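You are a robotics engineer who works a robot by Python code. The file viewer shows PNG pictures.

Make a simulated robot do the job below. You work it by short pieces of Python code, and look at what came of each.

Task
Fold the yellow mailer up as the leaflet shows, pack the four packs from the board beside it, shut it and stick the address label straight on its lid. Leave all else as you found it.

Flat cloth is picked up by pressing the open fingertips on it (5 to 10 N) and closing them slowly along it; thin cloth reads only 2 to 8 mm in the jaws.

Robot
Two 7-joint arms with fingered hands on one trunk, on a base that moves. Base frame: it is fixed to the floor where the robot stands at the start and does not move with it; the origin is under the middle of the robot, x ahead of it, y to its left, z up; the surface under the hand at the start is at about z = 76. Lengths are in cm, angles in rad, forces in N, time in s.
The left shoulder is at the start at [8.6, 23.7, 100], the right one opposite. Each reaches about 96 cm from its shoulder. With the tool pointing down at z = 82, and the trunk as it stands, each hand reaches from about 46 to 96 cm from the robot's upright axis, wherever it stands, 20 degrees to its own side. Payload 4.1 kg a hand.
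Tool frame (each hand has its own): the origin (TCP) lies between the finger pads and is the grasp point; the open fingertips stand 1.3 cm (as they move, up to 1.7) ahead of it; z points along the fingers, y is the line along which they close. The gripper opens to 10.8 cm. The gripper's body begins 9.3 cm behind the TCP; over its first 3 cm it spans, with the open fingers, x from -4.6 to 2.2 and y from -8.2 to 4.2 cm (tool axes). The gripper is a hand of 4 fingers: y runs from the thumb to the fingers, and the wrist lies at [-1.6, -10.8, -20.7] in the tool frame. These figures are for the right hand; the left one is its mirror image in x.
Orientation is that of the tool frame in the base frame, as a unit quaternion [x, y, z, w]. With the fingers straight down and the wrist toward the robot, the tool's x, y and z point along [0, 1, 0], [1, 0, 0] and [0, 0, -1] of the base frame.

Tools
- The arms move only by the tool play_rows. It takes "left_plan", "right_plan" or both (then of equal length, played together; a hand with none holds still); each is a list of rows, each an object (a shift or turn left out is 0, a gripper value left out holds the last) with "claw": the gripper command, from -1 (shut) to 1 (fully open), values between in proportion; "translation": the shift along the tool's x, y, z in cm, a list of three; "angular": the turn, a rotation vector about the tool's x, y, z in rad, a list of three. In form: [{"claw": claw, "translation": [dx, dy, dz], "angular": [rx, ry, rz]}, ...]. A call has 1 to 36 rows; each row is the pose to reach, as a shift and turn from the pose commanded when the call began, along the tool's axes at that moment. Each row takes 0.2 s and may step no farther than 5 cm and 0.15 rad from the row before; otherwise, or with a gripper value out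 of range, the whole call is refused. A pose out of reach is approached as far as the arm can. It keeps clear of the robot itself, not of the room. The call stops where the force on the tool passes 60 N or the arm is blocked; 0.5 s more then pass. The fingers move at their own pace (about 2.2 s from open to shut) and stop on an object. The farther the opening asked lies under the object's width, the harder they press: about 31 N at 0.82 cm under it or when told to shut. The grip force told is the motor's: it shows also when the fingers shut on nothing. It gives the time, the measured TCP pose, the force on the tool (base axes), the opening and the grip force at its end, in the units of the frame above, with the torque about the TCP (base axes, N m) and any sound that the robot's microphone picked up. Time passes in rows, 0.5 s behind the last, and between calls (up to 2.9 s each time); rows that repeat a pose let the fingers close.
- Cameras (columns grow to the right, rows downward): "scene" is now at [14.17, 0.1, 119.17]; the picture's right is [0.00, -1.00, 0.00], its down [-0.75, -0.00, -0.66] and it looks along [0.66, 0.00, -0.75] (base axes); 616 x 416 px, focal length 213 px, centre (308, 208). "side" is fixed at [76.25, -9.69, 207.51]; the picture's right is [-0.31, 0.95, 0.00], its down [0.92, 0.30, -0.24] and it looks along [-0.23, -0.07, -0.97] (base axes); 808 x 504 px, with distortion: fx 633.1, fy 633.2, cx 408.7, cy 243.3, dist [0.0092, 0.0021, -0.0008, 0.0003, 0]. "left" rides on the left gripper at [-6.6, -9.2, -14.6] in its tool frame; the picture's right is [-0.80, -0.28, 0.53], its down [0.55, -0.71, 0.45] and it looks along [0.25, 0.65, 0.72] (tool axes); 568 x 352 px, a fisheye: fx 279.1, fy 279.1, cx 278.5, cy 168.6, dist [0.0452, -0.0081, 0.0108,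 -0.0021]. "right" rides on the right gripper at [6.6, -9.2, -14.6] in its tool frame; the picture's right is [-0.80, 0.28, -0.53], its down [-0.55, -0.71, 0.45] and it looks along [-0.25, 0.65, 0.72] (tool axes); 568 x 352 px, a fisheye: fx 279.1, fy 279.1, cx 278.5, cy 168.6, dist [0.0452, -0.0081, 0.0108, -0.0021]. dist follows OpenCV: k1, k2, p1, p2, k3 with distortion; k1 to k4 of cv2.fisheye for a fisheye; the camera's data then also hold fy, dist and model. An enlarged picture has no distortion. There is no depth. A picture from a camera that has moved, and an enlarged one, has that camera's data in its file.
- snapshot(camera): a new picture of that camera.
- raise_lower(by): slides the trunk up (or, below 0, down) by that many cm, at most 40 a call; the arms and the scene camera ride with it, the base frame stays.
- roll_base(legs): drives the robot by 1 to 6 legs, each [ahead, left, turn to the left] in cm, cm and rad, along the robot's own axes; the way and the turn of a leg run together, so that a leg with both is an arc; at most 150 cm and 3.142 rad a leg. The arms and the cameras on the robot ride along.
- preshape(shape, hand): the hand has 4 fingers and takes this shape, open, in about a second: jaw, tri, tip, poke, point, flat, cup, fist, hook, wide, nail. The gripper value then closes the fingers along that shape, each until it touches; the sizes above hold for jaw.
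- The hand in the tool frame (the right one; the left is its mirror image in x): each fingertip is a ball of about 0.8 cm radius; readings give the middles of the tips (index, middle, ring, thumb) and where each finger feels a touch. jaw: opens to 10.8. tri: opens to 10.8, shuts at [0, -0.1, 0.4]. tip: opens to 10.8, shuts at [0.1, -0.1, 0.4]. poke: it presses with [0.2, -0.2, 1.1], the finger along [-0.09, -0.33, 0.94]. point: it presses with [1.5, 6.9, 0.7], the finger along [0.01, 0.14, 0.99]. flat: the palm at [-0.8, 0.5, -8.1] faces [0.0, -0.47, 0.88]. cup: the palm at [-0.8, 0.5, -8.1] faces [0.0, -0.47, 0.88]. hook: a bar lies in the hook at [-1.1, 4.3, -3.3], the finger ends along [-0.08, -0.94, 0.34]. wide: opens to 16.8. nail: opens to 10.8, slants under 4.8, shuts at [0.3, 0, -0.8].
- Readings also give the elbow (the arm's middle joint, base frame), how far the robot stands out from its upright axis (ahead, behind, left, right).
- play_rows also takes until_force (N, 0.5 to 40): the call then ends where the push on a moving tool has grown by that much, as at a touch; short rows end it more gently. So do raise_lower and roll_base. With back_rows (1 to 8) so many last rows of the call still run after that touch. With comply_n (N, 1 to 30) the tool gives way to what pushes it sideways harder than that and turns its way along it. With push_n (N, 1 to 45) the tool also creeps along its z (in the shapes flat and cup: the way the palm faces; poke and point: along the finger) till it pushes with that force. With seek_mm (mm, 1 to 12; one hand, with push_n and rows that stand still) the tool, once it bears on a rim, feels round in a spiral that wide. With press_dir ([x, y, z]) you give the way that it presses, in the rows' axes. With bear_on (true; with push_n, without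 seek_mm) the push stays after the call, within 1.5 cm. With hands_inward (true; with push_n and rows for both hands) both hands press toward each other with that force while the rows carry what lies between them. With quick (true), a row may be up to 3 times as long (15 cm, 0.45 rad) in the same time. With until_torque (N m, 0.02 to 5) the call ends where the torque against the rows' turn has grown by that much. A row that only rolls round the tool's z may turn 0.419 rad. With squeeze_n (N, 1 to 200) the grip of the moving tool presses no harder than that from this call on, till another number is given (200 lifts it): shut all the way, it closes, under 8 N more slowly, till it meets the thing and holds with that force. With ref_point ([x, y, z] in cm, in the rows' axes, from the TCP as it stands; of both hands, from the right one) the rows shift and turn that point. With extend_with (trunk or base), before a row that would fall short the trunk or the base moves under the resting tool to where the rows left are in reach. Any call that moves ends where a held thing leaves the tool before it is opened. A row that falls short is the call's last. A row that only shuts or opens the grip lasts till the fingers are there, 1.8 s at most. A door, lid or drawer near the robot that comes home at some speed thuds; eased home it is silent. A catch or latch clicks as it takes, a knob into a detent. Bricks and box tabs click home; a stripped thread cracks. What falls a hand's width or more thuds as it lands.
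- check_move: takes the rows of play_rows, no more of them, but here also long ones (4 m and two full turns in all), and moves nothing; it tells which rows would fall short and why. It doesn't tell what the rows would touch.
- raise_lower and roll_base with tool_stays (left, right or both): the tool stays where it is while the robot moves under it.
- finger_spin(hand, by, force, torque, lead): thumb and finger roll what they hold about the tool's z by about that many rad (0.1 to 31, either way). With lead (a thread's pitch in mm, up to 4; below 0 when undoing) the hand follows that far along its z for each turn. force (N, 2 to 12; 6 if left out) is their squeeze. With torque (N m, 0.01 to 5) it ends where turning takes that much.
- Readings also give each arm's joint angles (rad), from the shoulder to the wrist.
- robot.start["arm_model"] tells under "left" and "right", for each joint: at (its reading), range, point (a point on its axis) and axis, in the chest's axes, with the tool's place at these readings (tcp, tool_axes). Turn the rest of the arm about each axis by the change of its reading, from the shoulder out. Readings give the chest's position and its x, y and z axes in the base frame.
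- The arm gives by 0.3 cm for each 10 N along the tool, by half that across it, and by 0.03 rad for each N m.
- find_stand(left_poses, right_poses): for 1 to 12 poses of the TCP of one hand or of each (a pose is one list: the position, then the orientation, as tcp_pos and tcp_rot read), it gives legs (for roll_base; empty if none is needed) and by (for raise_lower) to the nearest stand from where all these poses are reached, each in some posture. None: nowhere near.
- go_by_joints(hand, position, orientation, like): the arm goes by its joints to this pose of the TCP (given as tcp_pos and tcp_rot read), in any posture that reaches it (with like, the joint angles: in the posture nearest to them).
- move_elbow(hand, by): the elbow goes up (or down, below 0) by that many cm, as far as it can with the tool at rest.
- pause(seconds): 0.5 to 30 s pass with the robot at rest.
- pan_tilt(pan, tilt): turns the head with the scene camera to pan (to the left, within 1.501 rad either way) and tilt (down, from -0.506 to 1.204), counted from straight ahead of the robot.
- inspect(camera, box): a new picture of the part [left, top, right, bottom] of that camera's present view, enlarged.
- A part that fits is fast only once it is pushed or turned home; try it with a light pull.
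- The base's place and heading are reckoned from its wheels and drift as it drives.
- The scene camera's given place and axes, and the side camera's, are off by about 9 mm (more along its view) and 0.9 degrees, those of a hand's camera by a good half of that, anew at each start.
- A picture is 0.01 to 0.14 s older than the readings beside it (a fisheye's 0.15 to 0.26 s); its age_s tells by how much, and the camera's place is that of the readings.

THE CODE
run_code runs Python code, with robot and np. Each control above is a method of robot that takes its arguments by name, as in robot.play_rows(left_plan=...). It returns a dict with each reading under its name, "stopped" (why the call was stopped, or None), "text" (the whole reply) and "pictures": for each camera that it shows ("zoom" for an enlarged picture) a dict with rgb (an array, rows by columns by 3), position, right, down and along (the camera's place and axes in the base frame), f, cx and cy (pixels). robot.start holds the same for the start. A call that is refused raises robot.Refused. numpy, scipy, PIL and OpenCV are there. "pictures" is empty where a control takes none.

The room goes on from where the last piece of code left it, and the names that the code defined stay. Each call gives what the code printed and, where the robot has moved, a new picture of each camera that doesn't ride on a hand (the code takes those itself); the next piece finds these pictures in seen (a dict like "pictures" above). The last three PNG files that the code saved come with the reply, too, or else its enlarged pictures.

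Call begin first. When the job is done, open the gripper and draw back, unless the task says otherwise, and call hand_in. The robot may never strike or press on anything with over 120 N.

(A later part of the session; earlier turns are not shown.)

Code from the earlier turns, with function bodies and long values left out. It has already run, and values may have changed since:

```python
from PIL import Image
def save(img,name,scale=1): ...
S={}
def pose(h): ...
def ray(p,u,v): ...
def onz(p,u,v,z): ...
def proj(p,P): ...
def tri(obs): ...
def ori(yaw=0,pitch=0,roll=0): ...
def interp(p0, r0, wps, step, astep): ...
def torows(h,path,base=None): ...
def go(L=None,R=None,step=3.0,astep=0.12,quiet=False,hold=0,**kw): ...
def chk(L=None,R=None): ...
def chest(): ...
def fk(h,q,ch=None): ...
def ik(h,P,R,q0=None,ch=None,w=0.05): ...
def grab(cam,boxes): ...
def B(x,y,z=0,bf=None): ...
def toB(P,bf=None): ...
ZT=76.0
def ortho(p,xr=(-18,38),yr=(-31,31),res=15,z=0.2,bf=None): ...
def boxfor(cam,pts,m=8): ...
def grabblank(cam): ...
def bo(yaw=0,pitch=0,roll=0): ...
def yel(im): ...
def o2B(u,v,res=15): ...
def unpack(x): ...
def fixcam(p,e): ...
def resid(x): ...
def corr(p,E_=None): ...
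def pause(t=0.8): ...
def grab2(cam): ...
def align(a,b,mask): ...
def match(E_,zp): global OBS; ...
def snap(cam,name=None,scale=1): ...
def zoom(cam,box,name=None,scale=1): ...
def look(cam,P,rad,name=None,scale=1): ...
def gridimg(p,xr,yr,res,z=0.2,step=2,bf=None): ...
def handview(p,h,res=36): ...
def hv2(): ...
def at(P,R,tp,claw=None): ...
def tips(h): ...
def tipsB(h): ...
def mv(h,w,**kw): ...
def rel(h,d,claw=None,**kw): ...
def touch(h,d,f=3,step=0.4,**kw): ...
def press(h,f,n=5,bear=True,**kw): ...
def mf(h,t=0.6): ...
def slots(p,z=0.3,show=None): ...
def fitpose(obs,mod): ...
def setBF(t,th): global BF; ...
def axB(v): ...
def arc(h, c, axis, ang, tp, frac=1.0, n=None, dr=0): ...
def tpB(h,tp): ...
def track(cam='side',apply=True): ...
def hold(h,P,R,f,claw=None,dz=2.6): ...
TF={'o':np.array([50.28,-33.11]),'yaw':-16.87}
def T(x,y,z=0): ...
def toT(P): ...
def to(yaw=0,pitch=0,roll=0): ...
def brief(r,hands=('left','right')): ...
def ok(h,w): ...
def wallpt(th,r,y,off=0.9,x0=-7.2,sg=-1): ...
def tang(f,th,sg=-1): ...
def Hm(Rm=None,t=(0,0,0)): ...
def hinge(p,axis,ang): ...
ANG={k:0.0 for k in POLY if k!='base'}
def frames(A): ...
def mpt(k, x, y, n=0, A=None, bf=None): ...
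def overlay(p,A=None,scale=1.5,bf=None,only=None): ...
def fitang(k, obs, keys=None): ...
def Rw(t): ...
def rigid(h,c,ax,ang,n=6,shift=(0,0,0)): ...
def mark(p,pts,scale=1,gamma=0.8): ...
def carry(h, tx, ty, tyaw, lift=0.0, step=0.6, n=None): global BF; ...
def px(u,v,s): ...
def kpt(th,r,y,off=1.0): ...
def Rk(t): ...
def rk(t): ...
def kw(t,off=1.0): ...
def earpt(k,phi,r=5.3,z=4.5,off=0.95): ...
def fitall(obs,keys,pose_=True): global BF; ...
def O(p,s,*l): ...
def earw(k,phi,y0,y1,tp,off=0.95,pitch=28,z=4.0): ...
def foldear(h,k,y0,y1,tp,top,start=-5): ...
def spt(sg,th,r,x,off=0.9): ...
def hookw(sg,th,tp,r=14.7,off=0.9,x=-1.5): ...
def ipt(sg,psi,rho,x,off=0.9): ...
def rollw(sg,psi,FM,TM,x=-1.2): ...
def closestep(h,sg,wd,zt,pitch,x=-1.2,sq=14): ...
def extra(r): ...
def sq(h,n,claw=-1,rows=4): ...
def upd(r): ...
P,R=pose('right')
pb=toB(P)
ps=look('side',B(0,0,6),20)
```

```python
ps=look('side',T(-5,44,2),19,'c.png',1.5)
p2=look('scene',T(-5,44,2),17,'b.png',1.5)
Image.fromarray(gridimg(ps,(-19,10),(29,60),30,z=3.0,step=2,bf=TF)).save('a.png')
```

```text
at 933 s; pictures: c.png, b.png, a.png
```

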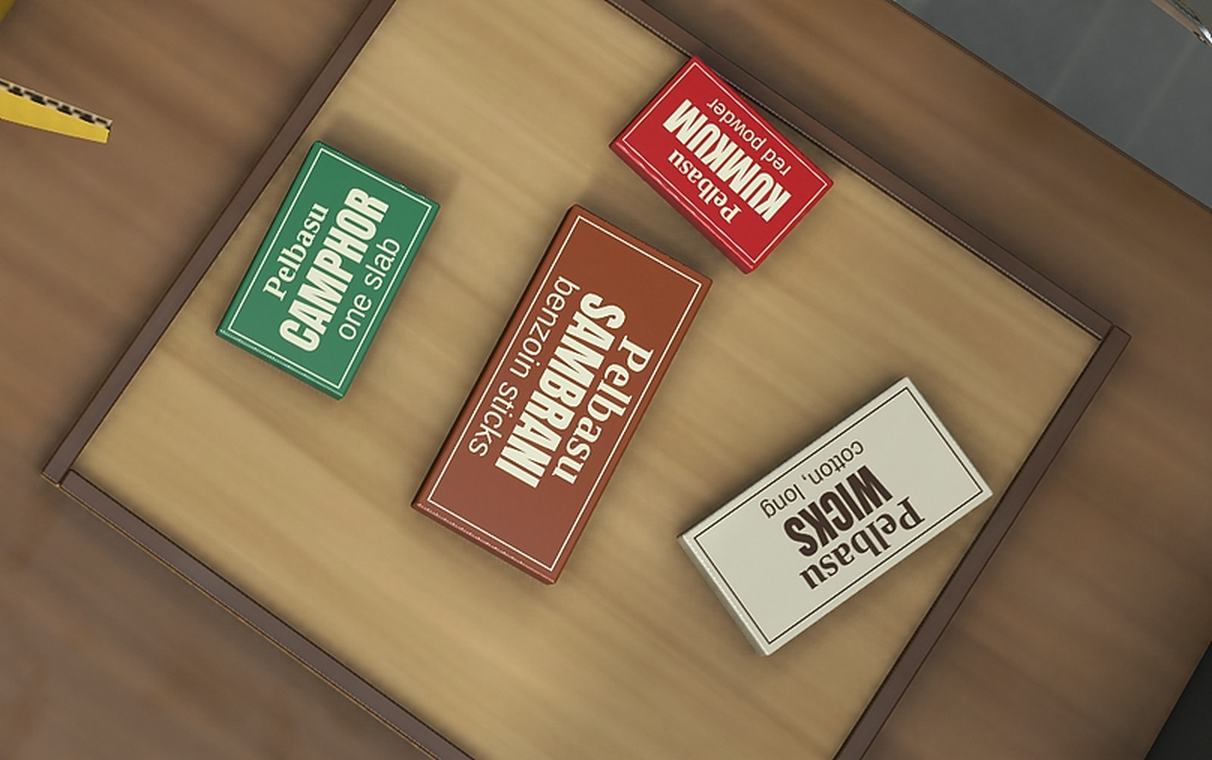

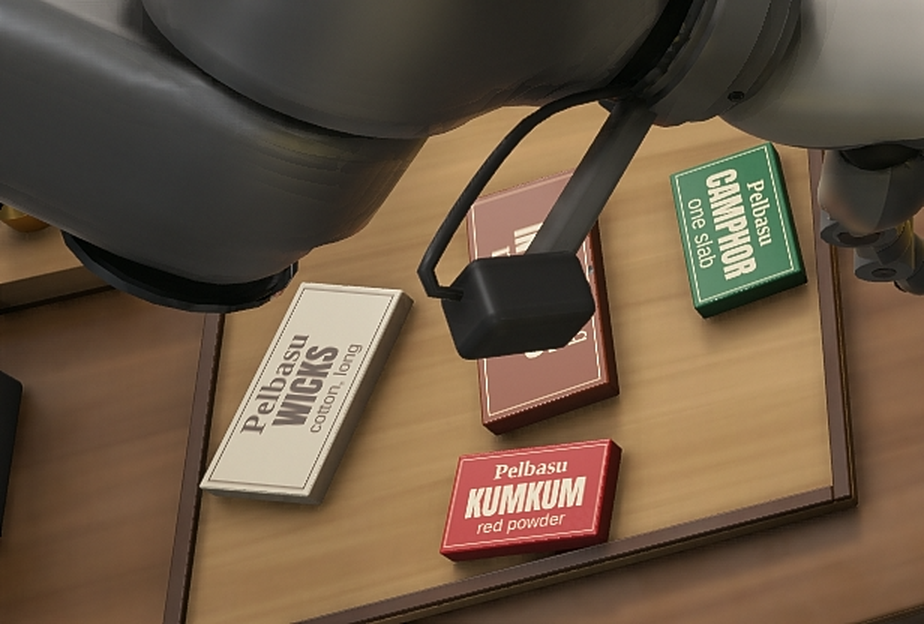

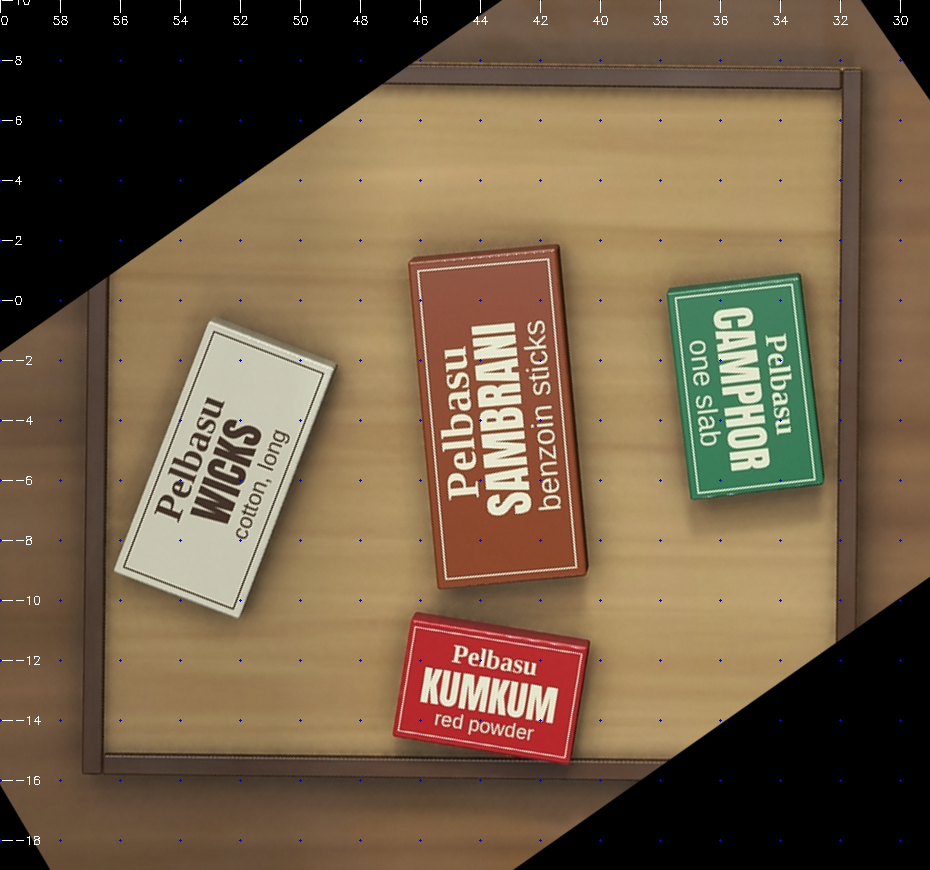

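```python
cor={'green':[((316,141),(802,268)),((440,205),(697,305)),((341,398),(671,175)),((217,331),(771,143))],
'brown':[((574,205),(607,385)),((713,279),(484,424)),((553,582),(467,203)),((413,505),None)],
'white':[((907,377),(308,497)),((993,493),(201,487)),((765,655),(303,283)),((680,538),(402,290))],
'red':[((696,56),(598,535)),((833,181),(441,553)),((749,270),(460,456)),((613,146),(612,439))]}
PK={}
for k,l in cor.items():
    zs=[];pts=[]
    for a,b in l:
        if b:
            X,e=tri([(ps,*px(*a,1.5)),(p2,*px(*b,1.5))]); zs.append(toT(X)[2]); print(k,toT(X),np.round(e,2))
    z=np.mean(zs)
    pts=np.array([toT(onz(ps,*px(*a,1.5),ZT+z)) for a,b in l])
    PK[k]=pts
    print('  ',z,pts.mean(0),'sides',np.linalg.norm(pts-np.roll(pts,-1,0),axis=1),'dir',np.degrees(np.arctan2(*((pts[2]-pts[1])+(pts[3]-pts[0]))[[1,0]])))
# board floor from bottom corners
for k,i,uv in[('green',1,(704,318)),('brown',1,(497,435)),('white',0,(321,504)),('red',1,(454,561)),('brown',0,(619,395))]:
    P=PK[k][i]; zz=np.linspace(-1,4,101); q=proj(p2,[T(P[0],P[1],z) for z in zz]); j=np.argmin(np.linalg.norm(q-px(*uv,1.5),axis=1)); print(k,'bottom z',zz[j])
```

```text
green [-6.27 32.47  1.83] [0.13 0.13]
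green [-6.82 36.89  1.85] [0.14 0.14]
green [ 0.11 37.76  1.6 ] [0.07 0.07]
green [ 0.61 33.35  1.56] [0.04 0.04]
   1.7097627365708163 [-3.13 35.21  1.71] sides [4.47 7.05 4.46 6.99] dir 6.438664380078104
brown [-9.38 40.55  1.71] [0.03 0.03]
brown [-9.86 45.41  1.89] [0.12 0.12]
brown [ 1.09 46.43  1.65] [0.07 0.07]
   1.7517407882988276 [-4.16 43.54  1.75] sides [ 4.99 11.07  4.97 11.04] dir 4.993485085561424
white [-10.89  52.26   1.46] [0.09 0.09]
white [-9.31 56.4   1.5 ] [0.12 0.12]
white [-0.88 53.18  1.43] [0.07 0.07]
white [-2.42 49.04  1.48] [0.05 0.05]
   1.4675621537849253 [-5.91 52.79  1.47] sides [4.45 9.08 4.42 9.09] dir -21.067781661086226
red [-15.75  41.09   1.67] [0.13 0.13]
red [-14.82  46.94   1.75] [0.1 0.1]
red [-10.87  46.31   1.67] [0.03 0.03]
red [-11.75  40.52   1.51] [0.08 0.08]
   1.650929129505304 [-13.34  43.8    1.65] sides [5.9  4.07 5.82 4.1 ] dir -9.348399703837265
green bottom z 0.6500000000000001
brown bottom z 0.55
white bottom z 0.3500000000000001
red bottom z 0.5
brown bottom z 0.5
at 933 s; pictures: none, as the robot has not moved
```

```python
r=upd(robot.preshape(shape='tri',hand='left'))
def pk(k):
    p=PK[k]; d=(p[2]-p[1])+(p[3]-p[0]); return p.mean(0),np.degrees(np.arctan2(d[1],d[0]))
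cB,aB=pk('brown')
W=[(T(-12,32,16),to(-86,0),6.3/5.4-1),(T(cB[0],cB[1],7),to(aB-90,0),6.3/5.4-1)]
print(ok('left',W+[(T(cB[0],cB[1],1.8),to(aB-90,0))]))
mv('left',W,step=1.5,astep=0.08)
pause(0.6)
print(S['left_fingertips'],toT(tips('left')))
pl=look('left',T(cB[0],cB[1],1.5),10,'a.png',1.3)
p2=snap('scene'); p2=look('scene',T(5,62,8),32,'b.png',1.5)
```

```text
True
t=939.0 stopped=None
 left B[ 2.91 33.48  6.85] F [-0.6  0.   0.8] w 6.28 g 0.1 el [ 50.  38. 130.]
[[-0.87, 3.91, 0.51], [1.01, 3.9, 0.36], [2.72, -0.83, -5.91], [0.45, -4.01, 0.36]] [[-4.56 39.8   6.35]
 [-2.69 39.96  6.5 ]
 [-1.38 44.82 12.78]
 [-3.89 47.8   6.5 ]]
at 940 s; pictures: scene, side, a.png, b.png
```

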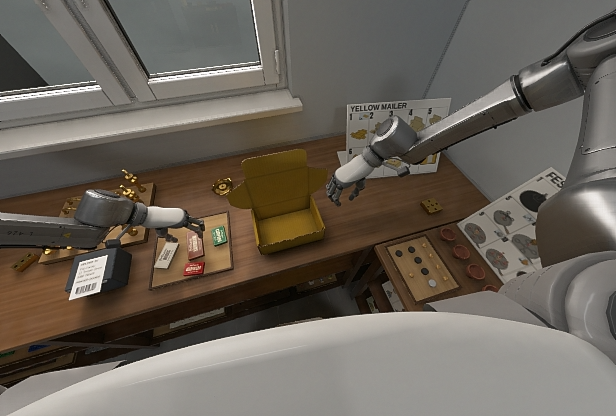

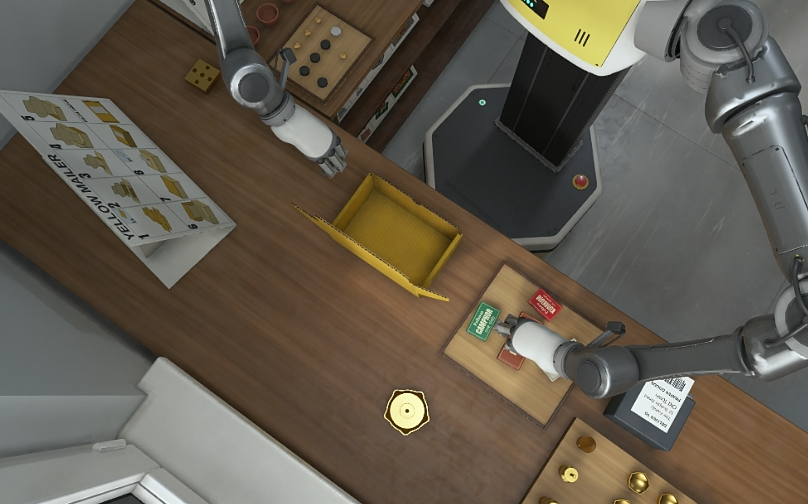

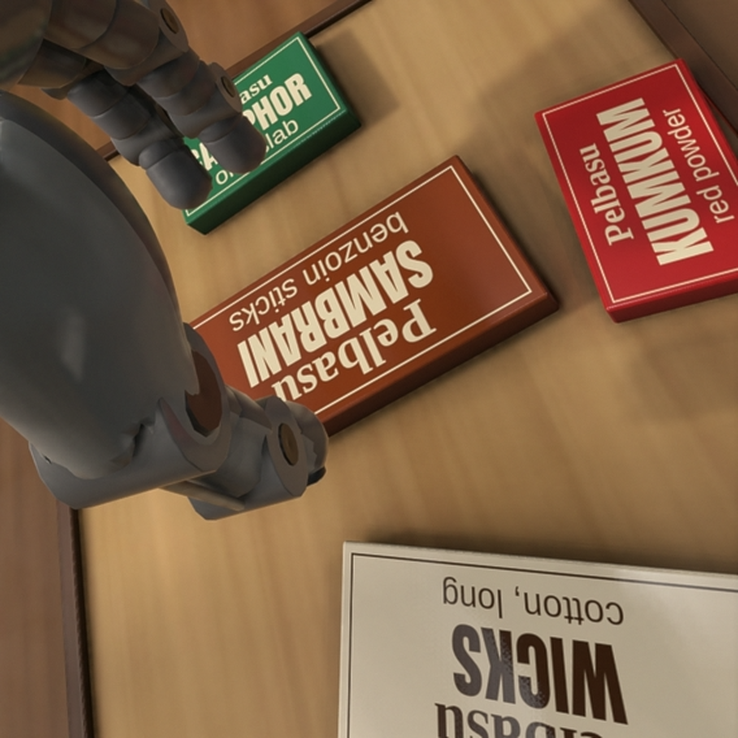

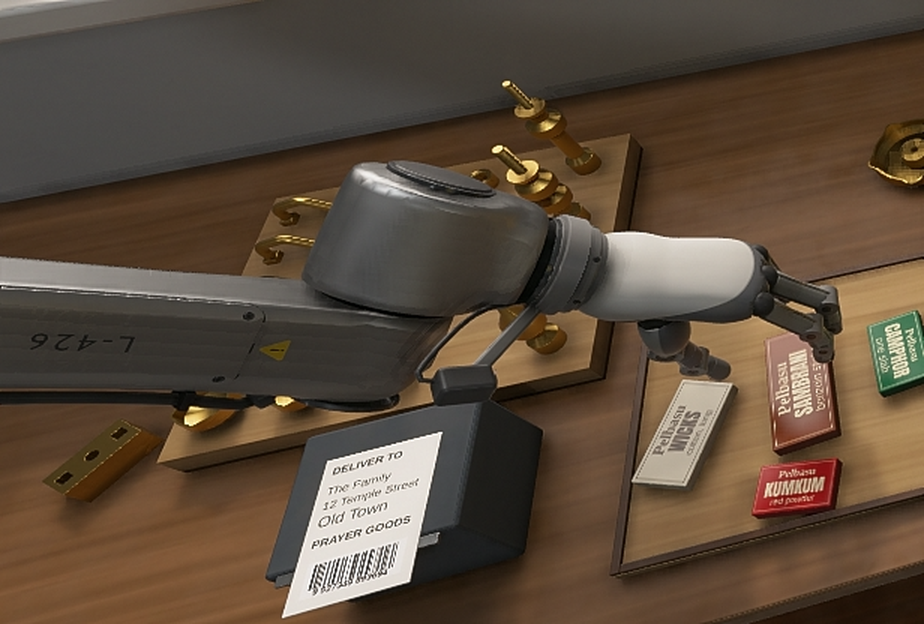

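```python
X,e=tri([(ps,*px(574,205,1.5)),(pl,*px(458,155,1.3))]); print(toT(X),e)
X,e=tri([(ps,*px(713,279,1.5)),(pl,*px(553,297,1.3))]); print(toT(X),e)
def down(h,c,R,ztop=3.2,zmin=1.2,f=3):
    mv(h,(T(c[0],c[1],ztop),R),step=0.6,quiet=True)
    r=mv(h,(T(c[0],c[1],zmin),R),step=0.15,until_force=f,quiet=True)
    print('down',toT(pose(h)[0]),r['stopped'] is not None,mf(h),S[h+'_touch'])
down('left',cB,to(aB-90,0))
```

```text
[-9.43 40.48  2.23] [0.15167863998527376, 0.15167863998525788]
[-9.95 45.41  2.24] [0.12791387067988216, 0.127913870679877]
  >> ["stopped in row 11 (left hand): the force on the tool changed by as much as was asked; the commanded pose now lies on the row's line, as far along as the tool got"]
t=944.2 stopped=stopped in row 11 (left hand): the force on the tool changed by as much as was asked; the commanded pose now l
 left B[ 2.79 33.44  2.13] F [1.  0.1 1.1] w 6.29 g 0.0 el [ 51.  37. 125.] touch [[-1.44, 4.11, 1.35], None, None, None]
down [-4.14 43.72  2.13] True [-0.3  0.3  0.5] None
at 945 s; pictures: scene, side
```

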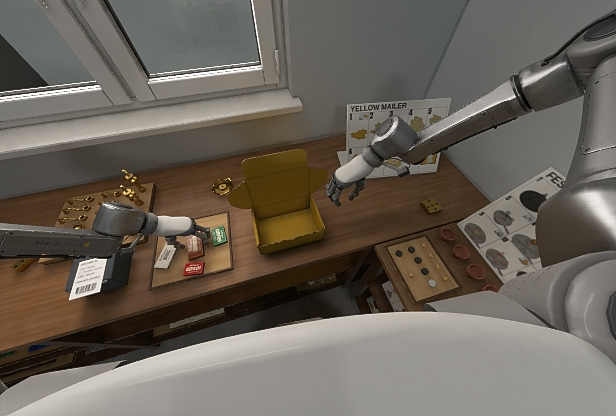

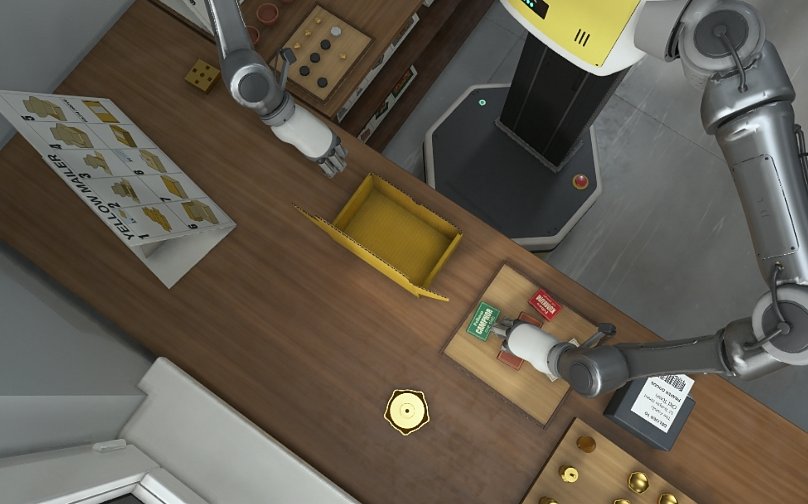

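```python
def grab(h,f=10,up=0.1):
    rel(h,(0,0,up),quiet=True)
    r=upd(robot.play_rows(**{h+'_plan':[{'claw':-1}]*4},squeeze_n=f)); brief(r,(h,))
    rel(h,(0,0,3),step=0.5)
    pause(0.6); print(S[h+'_width'],S[h+'_fingertips'],mf(h))
grab('left')
pl=look('left',pose('left')[0],9,'a.png',1.3)
ps=look('side',pose('left')[0],12,'c.png',1.2)
```

```text
t=947.6 stopped=None
 left B[ 2.63 33.49  2.21] F [-0.2  0.3  0.3] w 4.42 g 9.8 el [ 50.  38. 126.] touch [[-0.96, 2.45, 0.31], [0.95, 2.42, 0.4], None, [0.29, -2.58, 0.34]]
t=949.2 stopped=None
 left B[ 2.69 33.3   5.19] F [-0.5  0.5 -0.2] w 4.39 g 10.3 el [ 50.  38. 128.] touch [[-0.95, 2.34, 0.52], [1.02, 2.37, 0.42], None, [0.36, -2.52, 0.29]]
4.39 [[-1.02, 2.98, 0.53], [1.0, 2.96, 0.4], [2.84, -0.58, -7.07], [0.33, -3.1, 0.34]] [-0.06 -0.02 -0.22]
at 950 s; pictures: scene, side, a.png, c.png
```

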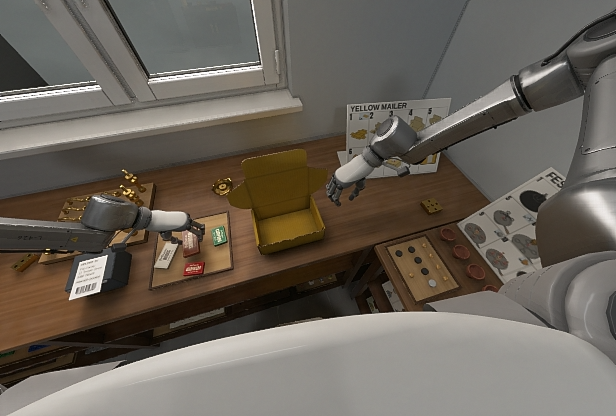

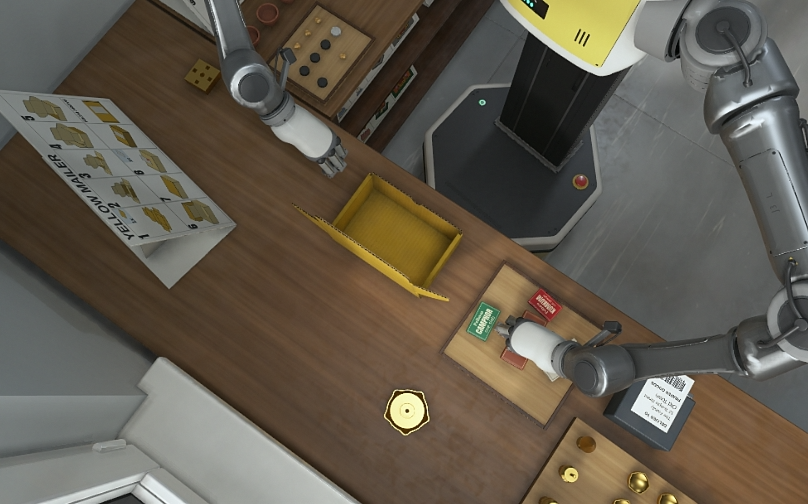

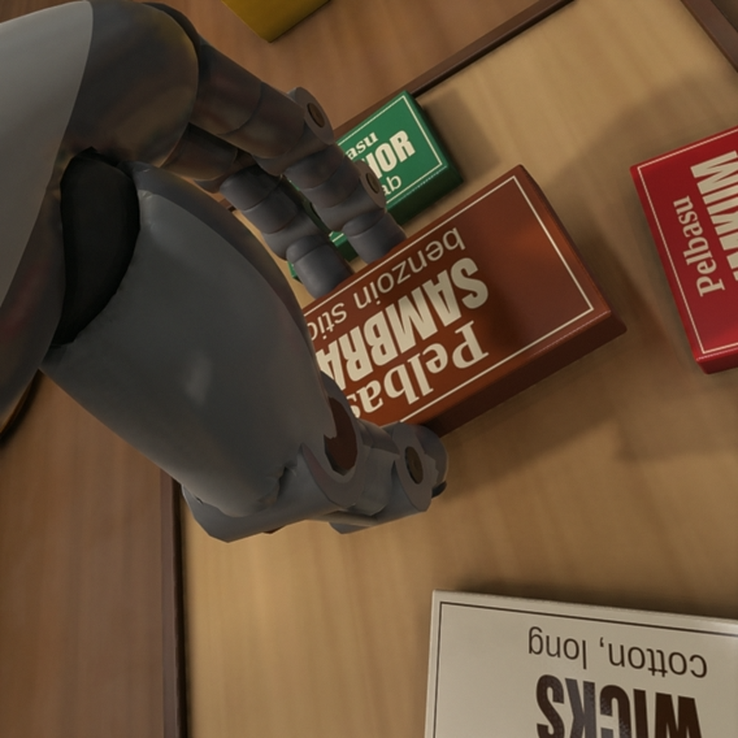

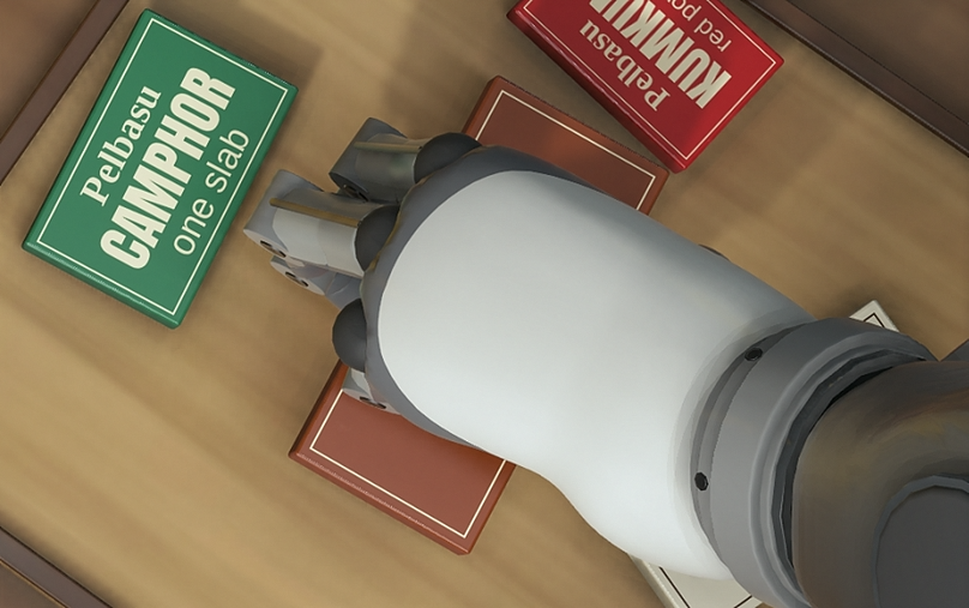

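```python
P,R=pose('left'); t=toT(P)
W=[(T(t[0]-2,t[1],12),R),(B(-2.5,20,12),bo(-87,0)),(B(-2,-3.5,12),bo(-88,0))]
print(ok('left',W))
mv('left',W,step=1.2)
mv('left',(B(0.4,-3.5,11),bo(-89,0)),step=0.5)
pause(0.6)
ps=look('side',B(0,3,8),22); Image.fromarray(overlay(ps,scale=1.3)).save('c.png')
pr=snap('right','a.png',1.5)
```

```text
True
t=960.0 stopped=None
 left B[-2.03 -3.31 12.01] F [ 0.5  0.6 -0.6] w 4.42 g 9.9 el [ 55.  11. 131.] touch [[-0.98, 2.45, 0.42], [0.96, 2.37, 0.4], None, [0.33, -2.49, 0.25]]
t=961.5 stopped=None
 left B[ 0.34 -3.68 10.9 ] F [-0.4  0.4 -0.8] w 4.42 g 9.5 el [ 55.  10. 130.] touch [[-1.03, 2.41, 0.39], [0.97, 2.41, 0.43], None, [0.27, -2.48, 0.33]]
at 962 s; pictures: scene, side, c.png, a.png
```

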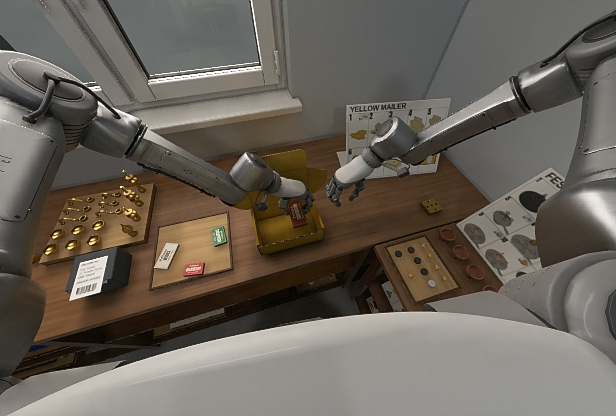

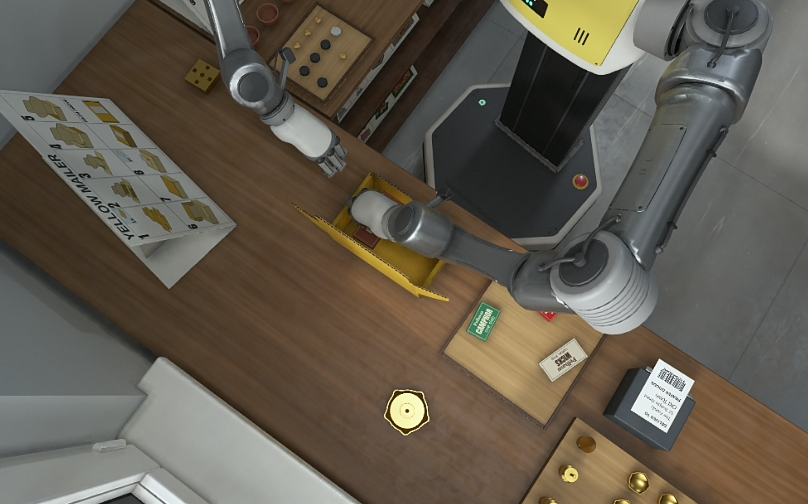

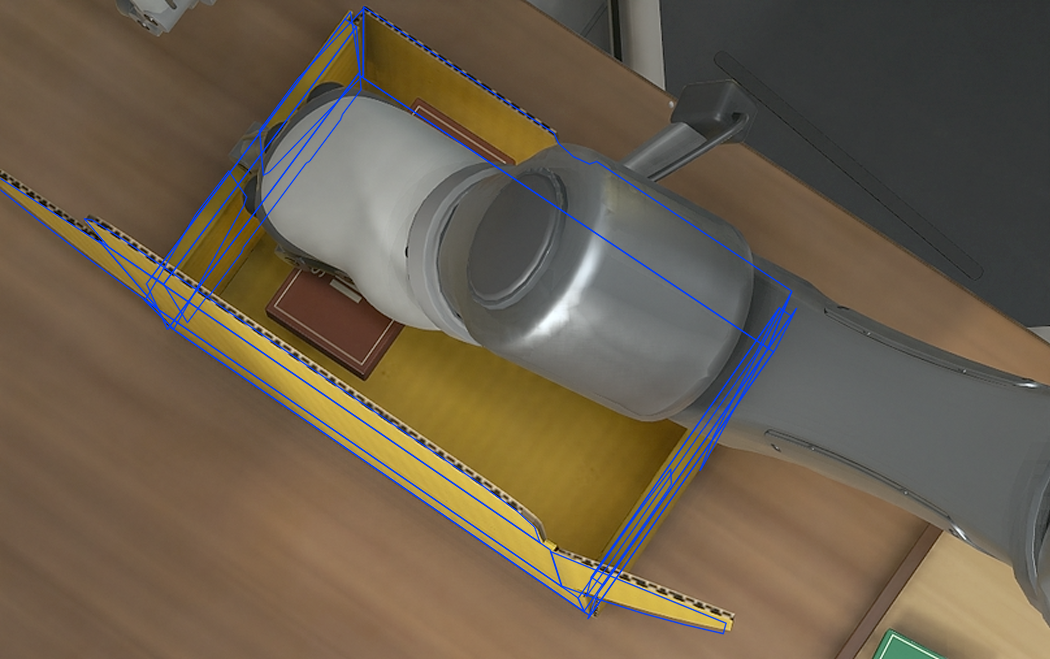

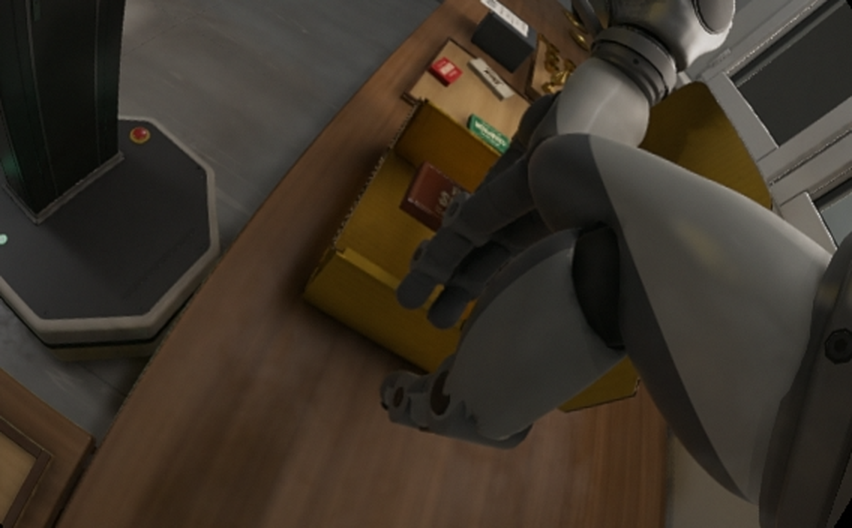

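```python
def put(h,x,y,R,zexp,wd):
    mv(h,(B(x,y,zexp+1.2),R),step=0.6,until_force=4,quiet=True)
    r=mv(h,(B(x,y,zexp-0.5),R),step=0.15,until_force=2.5,quiet=True)
    print('put',toB(pose(h)[0]),r['stopped'] is not None,mf(h))
    r=upd(robot.play_rows(**{h+'_plan':[{'claw':wd/5.4-1}]*4})); print(S[h+'_width'],S[h+'_touch'])
    rel(h,(0,0,1.5),step=0.4,quiet=True)
    mv(h,(B(x-1,y,12),R),step=1.0)
put('left',0.5,-3.6,bo(-89,0),1.75,5.9)
cW,aW=pk('white')
mv('left',[(B(-2.5,20,13),bo(-90,0),5.7/5.4-1)],step=1.5)
pause(0.6)
ps=look('side',B(0,0,2),16,'c.png',1.3)
```

```text
>> ["stopped in row 11 (left hand): the force on the tool changed by as much as was asked; the commanded pose now lies on the row's line, as far along as the tool got"]
t=968.5 stopped=stopped in row 11 (left hand): the force on the tool changed by as much as was asked; the commanded pose now l
 left B[ 0.6  -3.46  1.62] F [ 0.1 -0.2  0.4] w 4.45 g 10.0 el [ 55.  10. 121.] touch [[-1.02, 2.4, 0.5], [0.81, 2.4, 0.35], None, [0.35, -2.54, 0.37]]
put [ 0.6  -3.46  1.62] True [-0.2   0.    0.28]
5.85 [None, [0.79, 6.96, -3.73], None, None]
t=974.5 stopped=None
 left B[-0.42 -3.42 11.99] F [-0.2  0.7 -0.3] w 5.90 g 0.1 el [ 55.  11. 131.]
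t=978.7 stopped=None
 left B[-2.59 19.89 13.  ] F [0.2 0.4 0.6] w 5.74 g 0.0 el [ 53.  32. 134.]
at 979 s; pictures: scene, side, c.png
```

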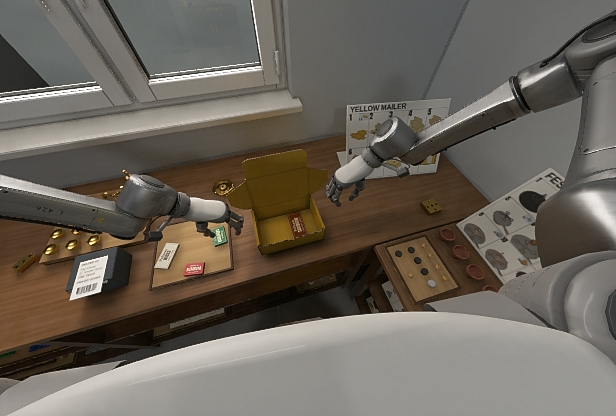

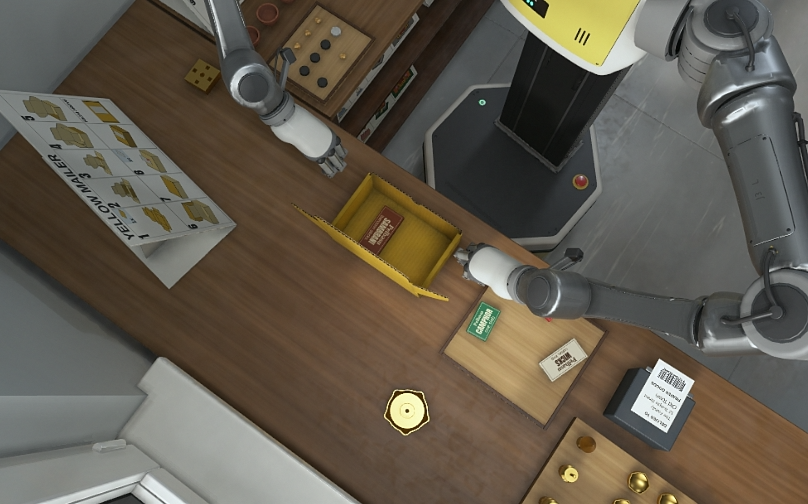

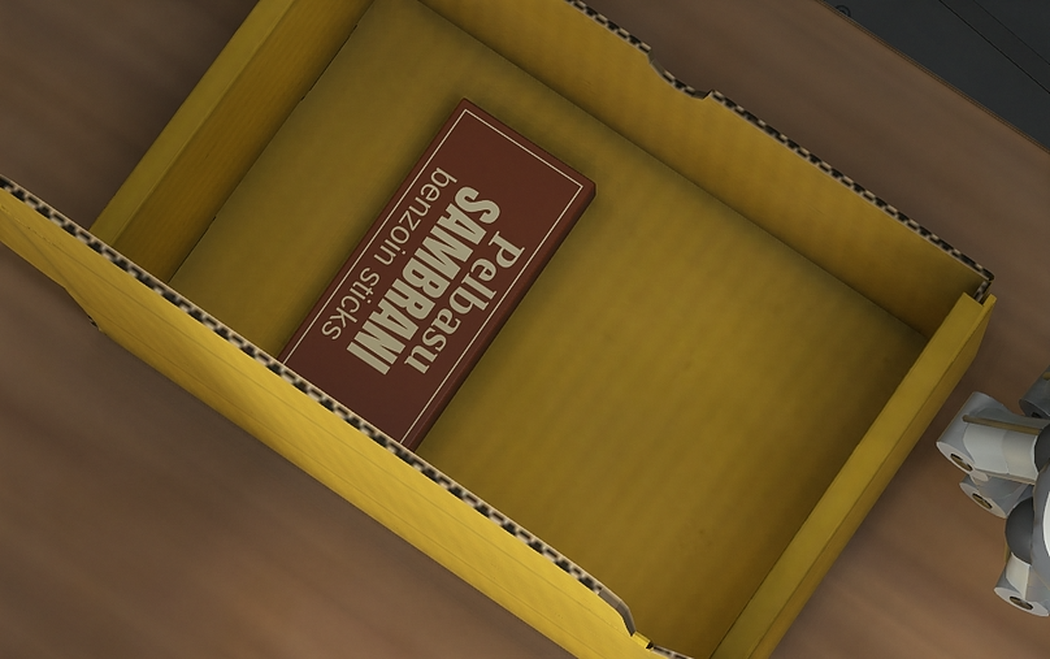

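```python
mv('left',[(T(-6,38,22),to(-90,0))],step=1.5)
pause(0.6)
ps=look('side',T(0,70,6),22,'c.png',1.5)
p2=look('scene',T(2,70,6),24,'b.png',1.5)
```

```text
t=981.6 stopped=None
 left B[ 0.9  27.64 21.99] F [-0.1 -0.7  0.7] w 5.74 g 0.0 el [ 48.  38. 140.]
at 982 s; pictures: scene, side, c.png, b.png
```

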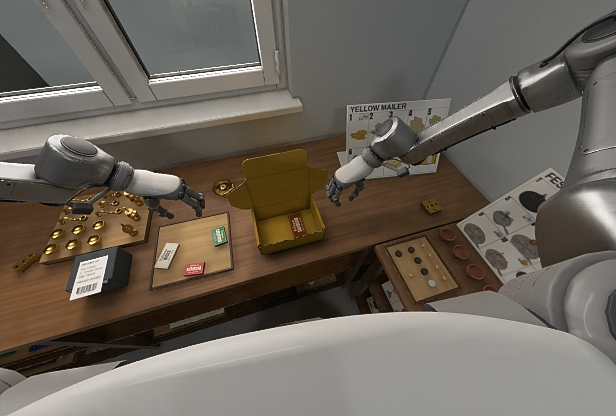

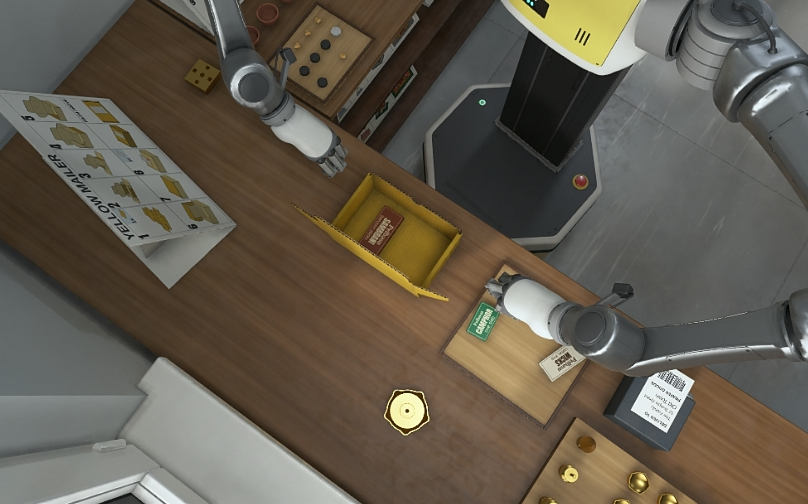

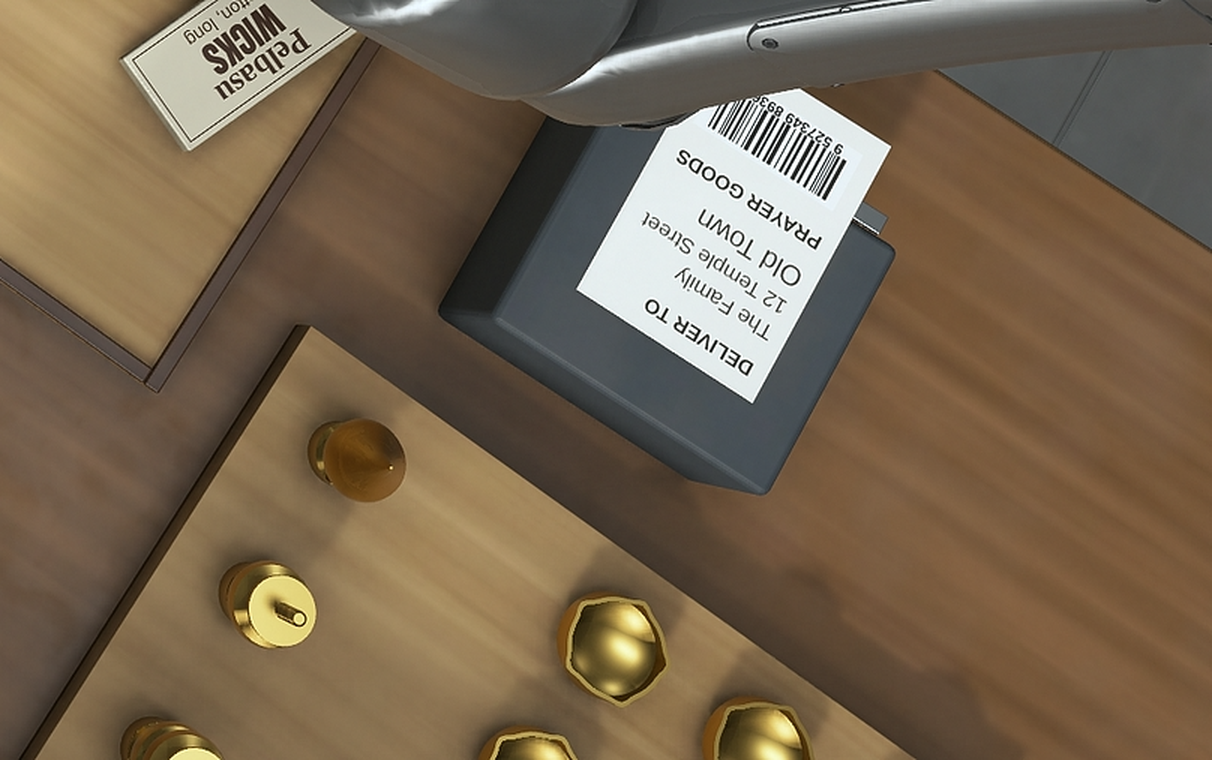

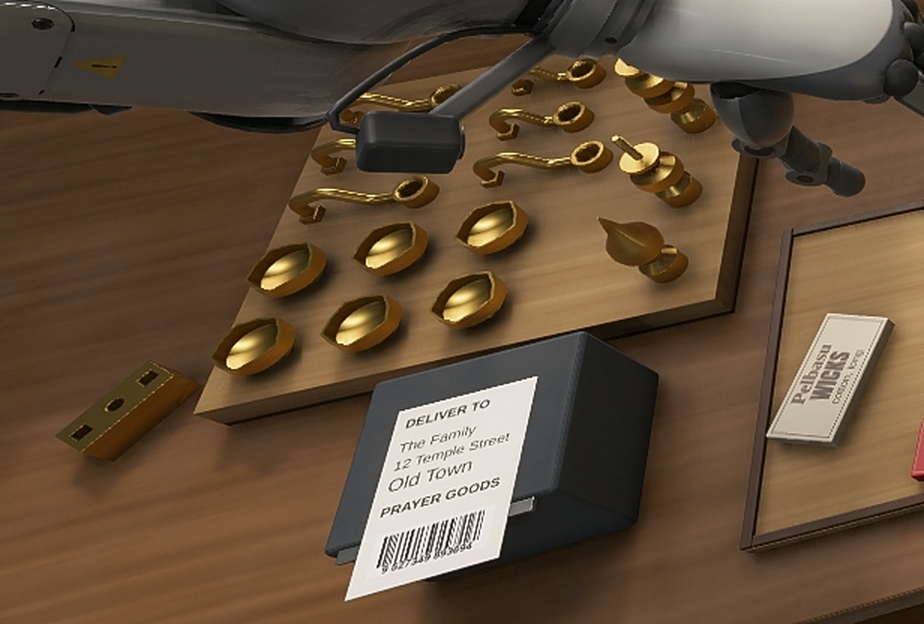

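```python
for n,a,b in[('finial',(390,466),(598,217)),('stem2',(299,619),(615,138)),('lab back right',(577,290),(538,377)),('lab back left',(753,402),(399,411)),('lab front left',(890,147),(345,600)),('printer back right',(494,319),(583,333))]:
    X,e=tri([(ps,*px(*a,1.5)),(p2,*px(*b,1.5))]); print(n,toT(X),np.round(e,2))
```

```text
finial [ 5.75 64.14  9.32] [0.08 0.08]
stem2 [12.33 64.14  9.44] [0.07 0.07]
lab back right [-4.18 67.27  7.13] [0.11 0.11]
lab back left [-4.42 74.82  7.32] [0.13 0.13]
lab front left [-15.84  74.51   7.27] [0.12 0.12]
printer back right [-1.48 65.31  6.87] [0.06 0.06]
at 982 s; pictures: none, as the robot has not moved
```

```python
a=np.radians(aW); u=np.array([np.cos(a),np.sin(a)]); n=np.array([-u[1],u[0]])
g=cW[:2]+np.array([0.08,-0.05])+0.7*u-0.15*n
R=to(aW-90+3,0)
W=[(T(g[0],g[1],12),R,5.7/5.4-1),(T(g[0],g[1],6),R)]
print(ok('left',W+[(T(g[0],g[1],2),R)]))
mv('left',W,step=1.2,astep=0.06)
pause(0.6); print(toT(tips('left')))
pl=look('left',T(g[0],g[1],1.5),9,'a.png',1.2)
down('left',g,R,zmin=1.6)
print(toT(tips('left')))
pl=look('left',T(g[0],g[1],1.5),9,'b.png',1.2)
```

```text
True
t=986.6 stopped=None
 left B[ 1.95 42.14  5.95] F [ 1.1 -0.3  0.1] w 5.74 g 0.1 el [ 49.  40. 127.]
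[[-7.17 49.15  5.51]
 [-5.3  48.74  5.53]
 [-2.26 52.31 11.96]
 [-3.47 55.8   5.58]]
  >> ["stopped in row 10 (left hand): the force on the tool changed by as much as was asked; the commanded pose now lies on the row's line, as far along as the tool got"]
t=990.9 stopped=stopped in row 10 (left hand): the force on the tool changed by as much as was asked; the commanded pose now l
 left B[ 1.69 41.96  2.21] F [ 0.5 -0.4 -0.4] w 5.72 g 0.0 el [ 49.  39. 124.] touch [None, [1.48, 3.52, 1.31], None, None]
down [-5.28 52.24  2.21] True [0.05 0.35 0.68] None
[[-7.11 49.14  1.78]
 [-5.43 48.56  1.74]
 [-2.4  52.23  8.13]
 [-3.68 55.65  1.72]]
at 992 s; pictures: scene, side, a.png, b.png
```

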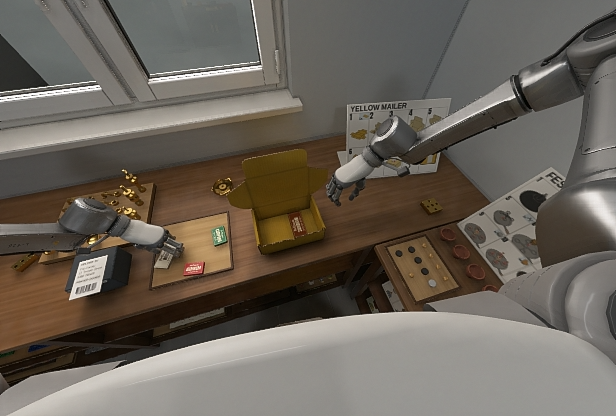

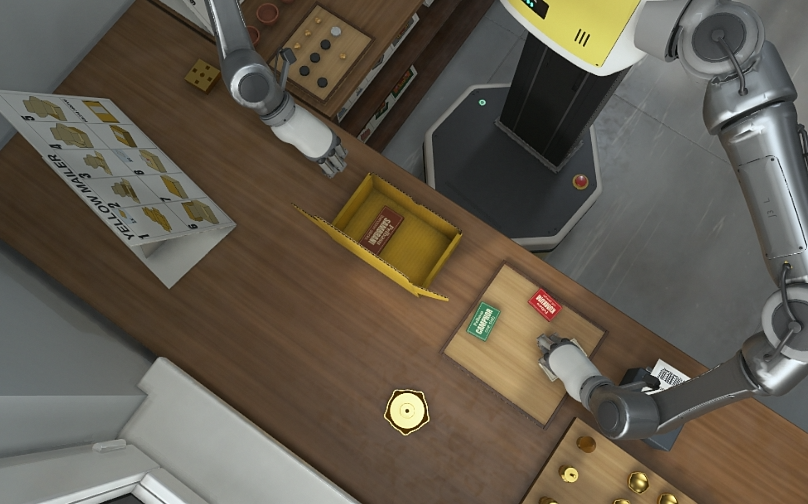

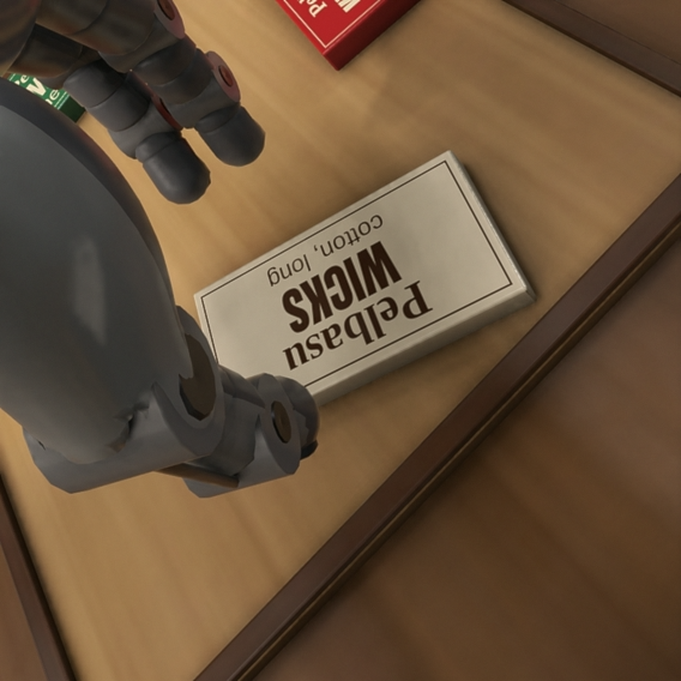

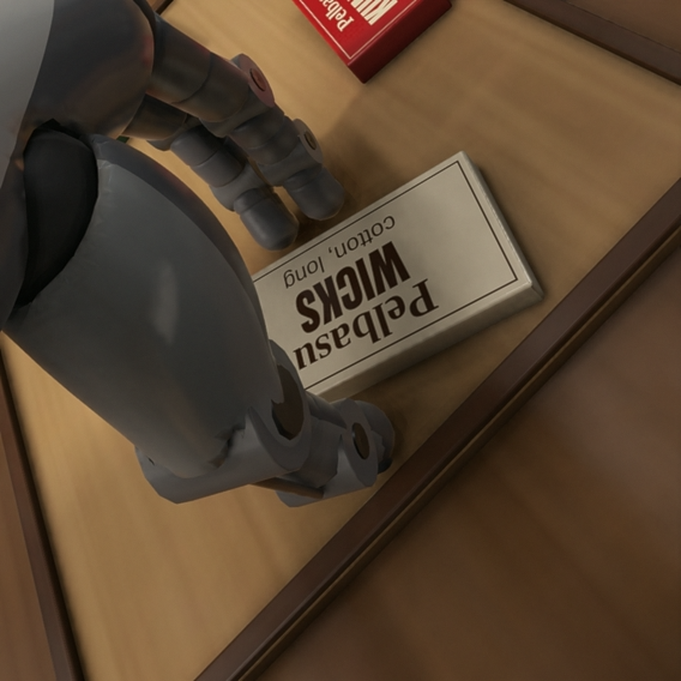

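```python
grab('left',9,up=-0.03)
pl=look('left',pose('left')[0],9,'a.png',1.2)
```

```text
t=993.4 stopped=None
 left B[ 1.78 41.98  2.14] F [-0.8  0.2  1. ] w 4.07 g 8.6 el [ 50.  39. 124.] touch [[-0.92, 2.24, 0.56], [0.87, 2.25, 0.36], None, [0.22, -2.43, 0.4]]
t=995.0 stopped=None
 left B[ 1.77 41.93  5.05] F [0.6 0.1 0.2] w 3.94 g 9.1 el [ 49.  40. 127.] touch [[-0.86, 2.09, 0.34], [0.91, 2.15, 0.41], None, [0.24, -2.27, 0.35]]
3.91 [[-0.89, 2.74, 0.42], [0.9, 2.68, 0.36], [2.76, -0.35, -7.13], [0.19, -2.93, 0.29]] [-0.41 -0.1   0.07]
at 996 s; pictures: scene, side, a.png
```

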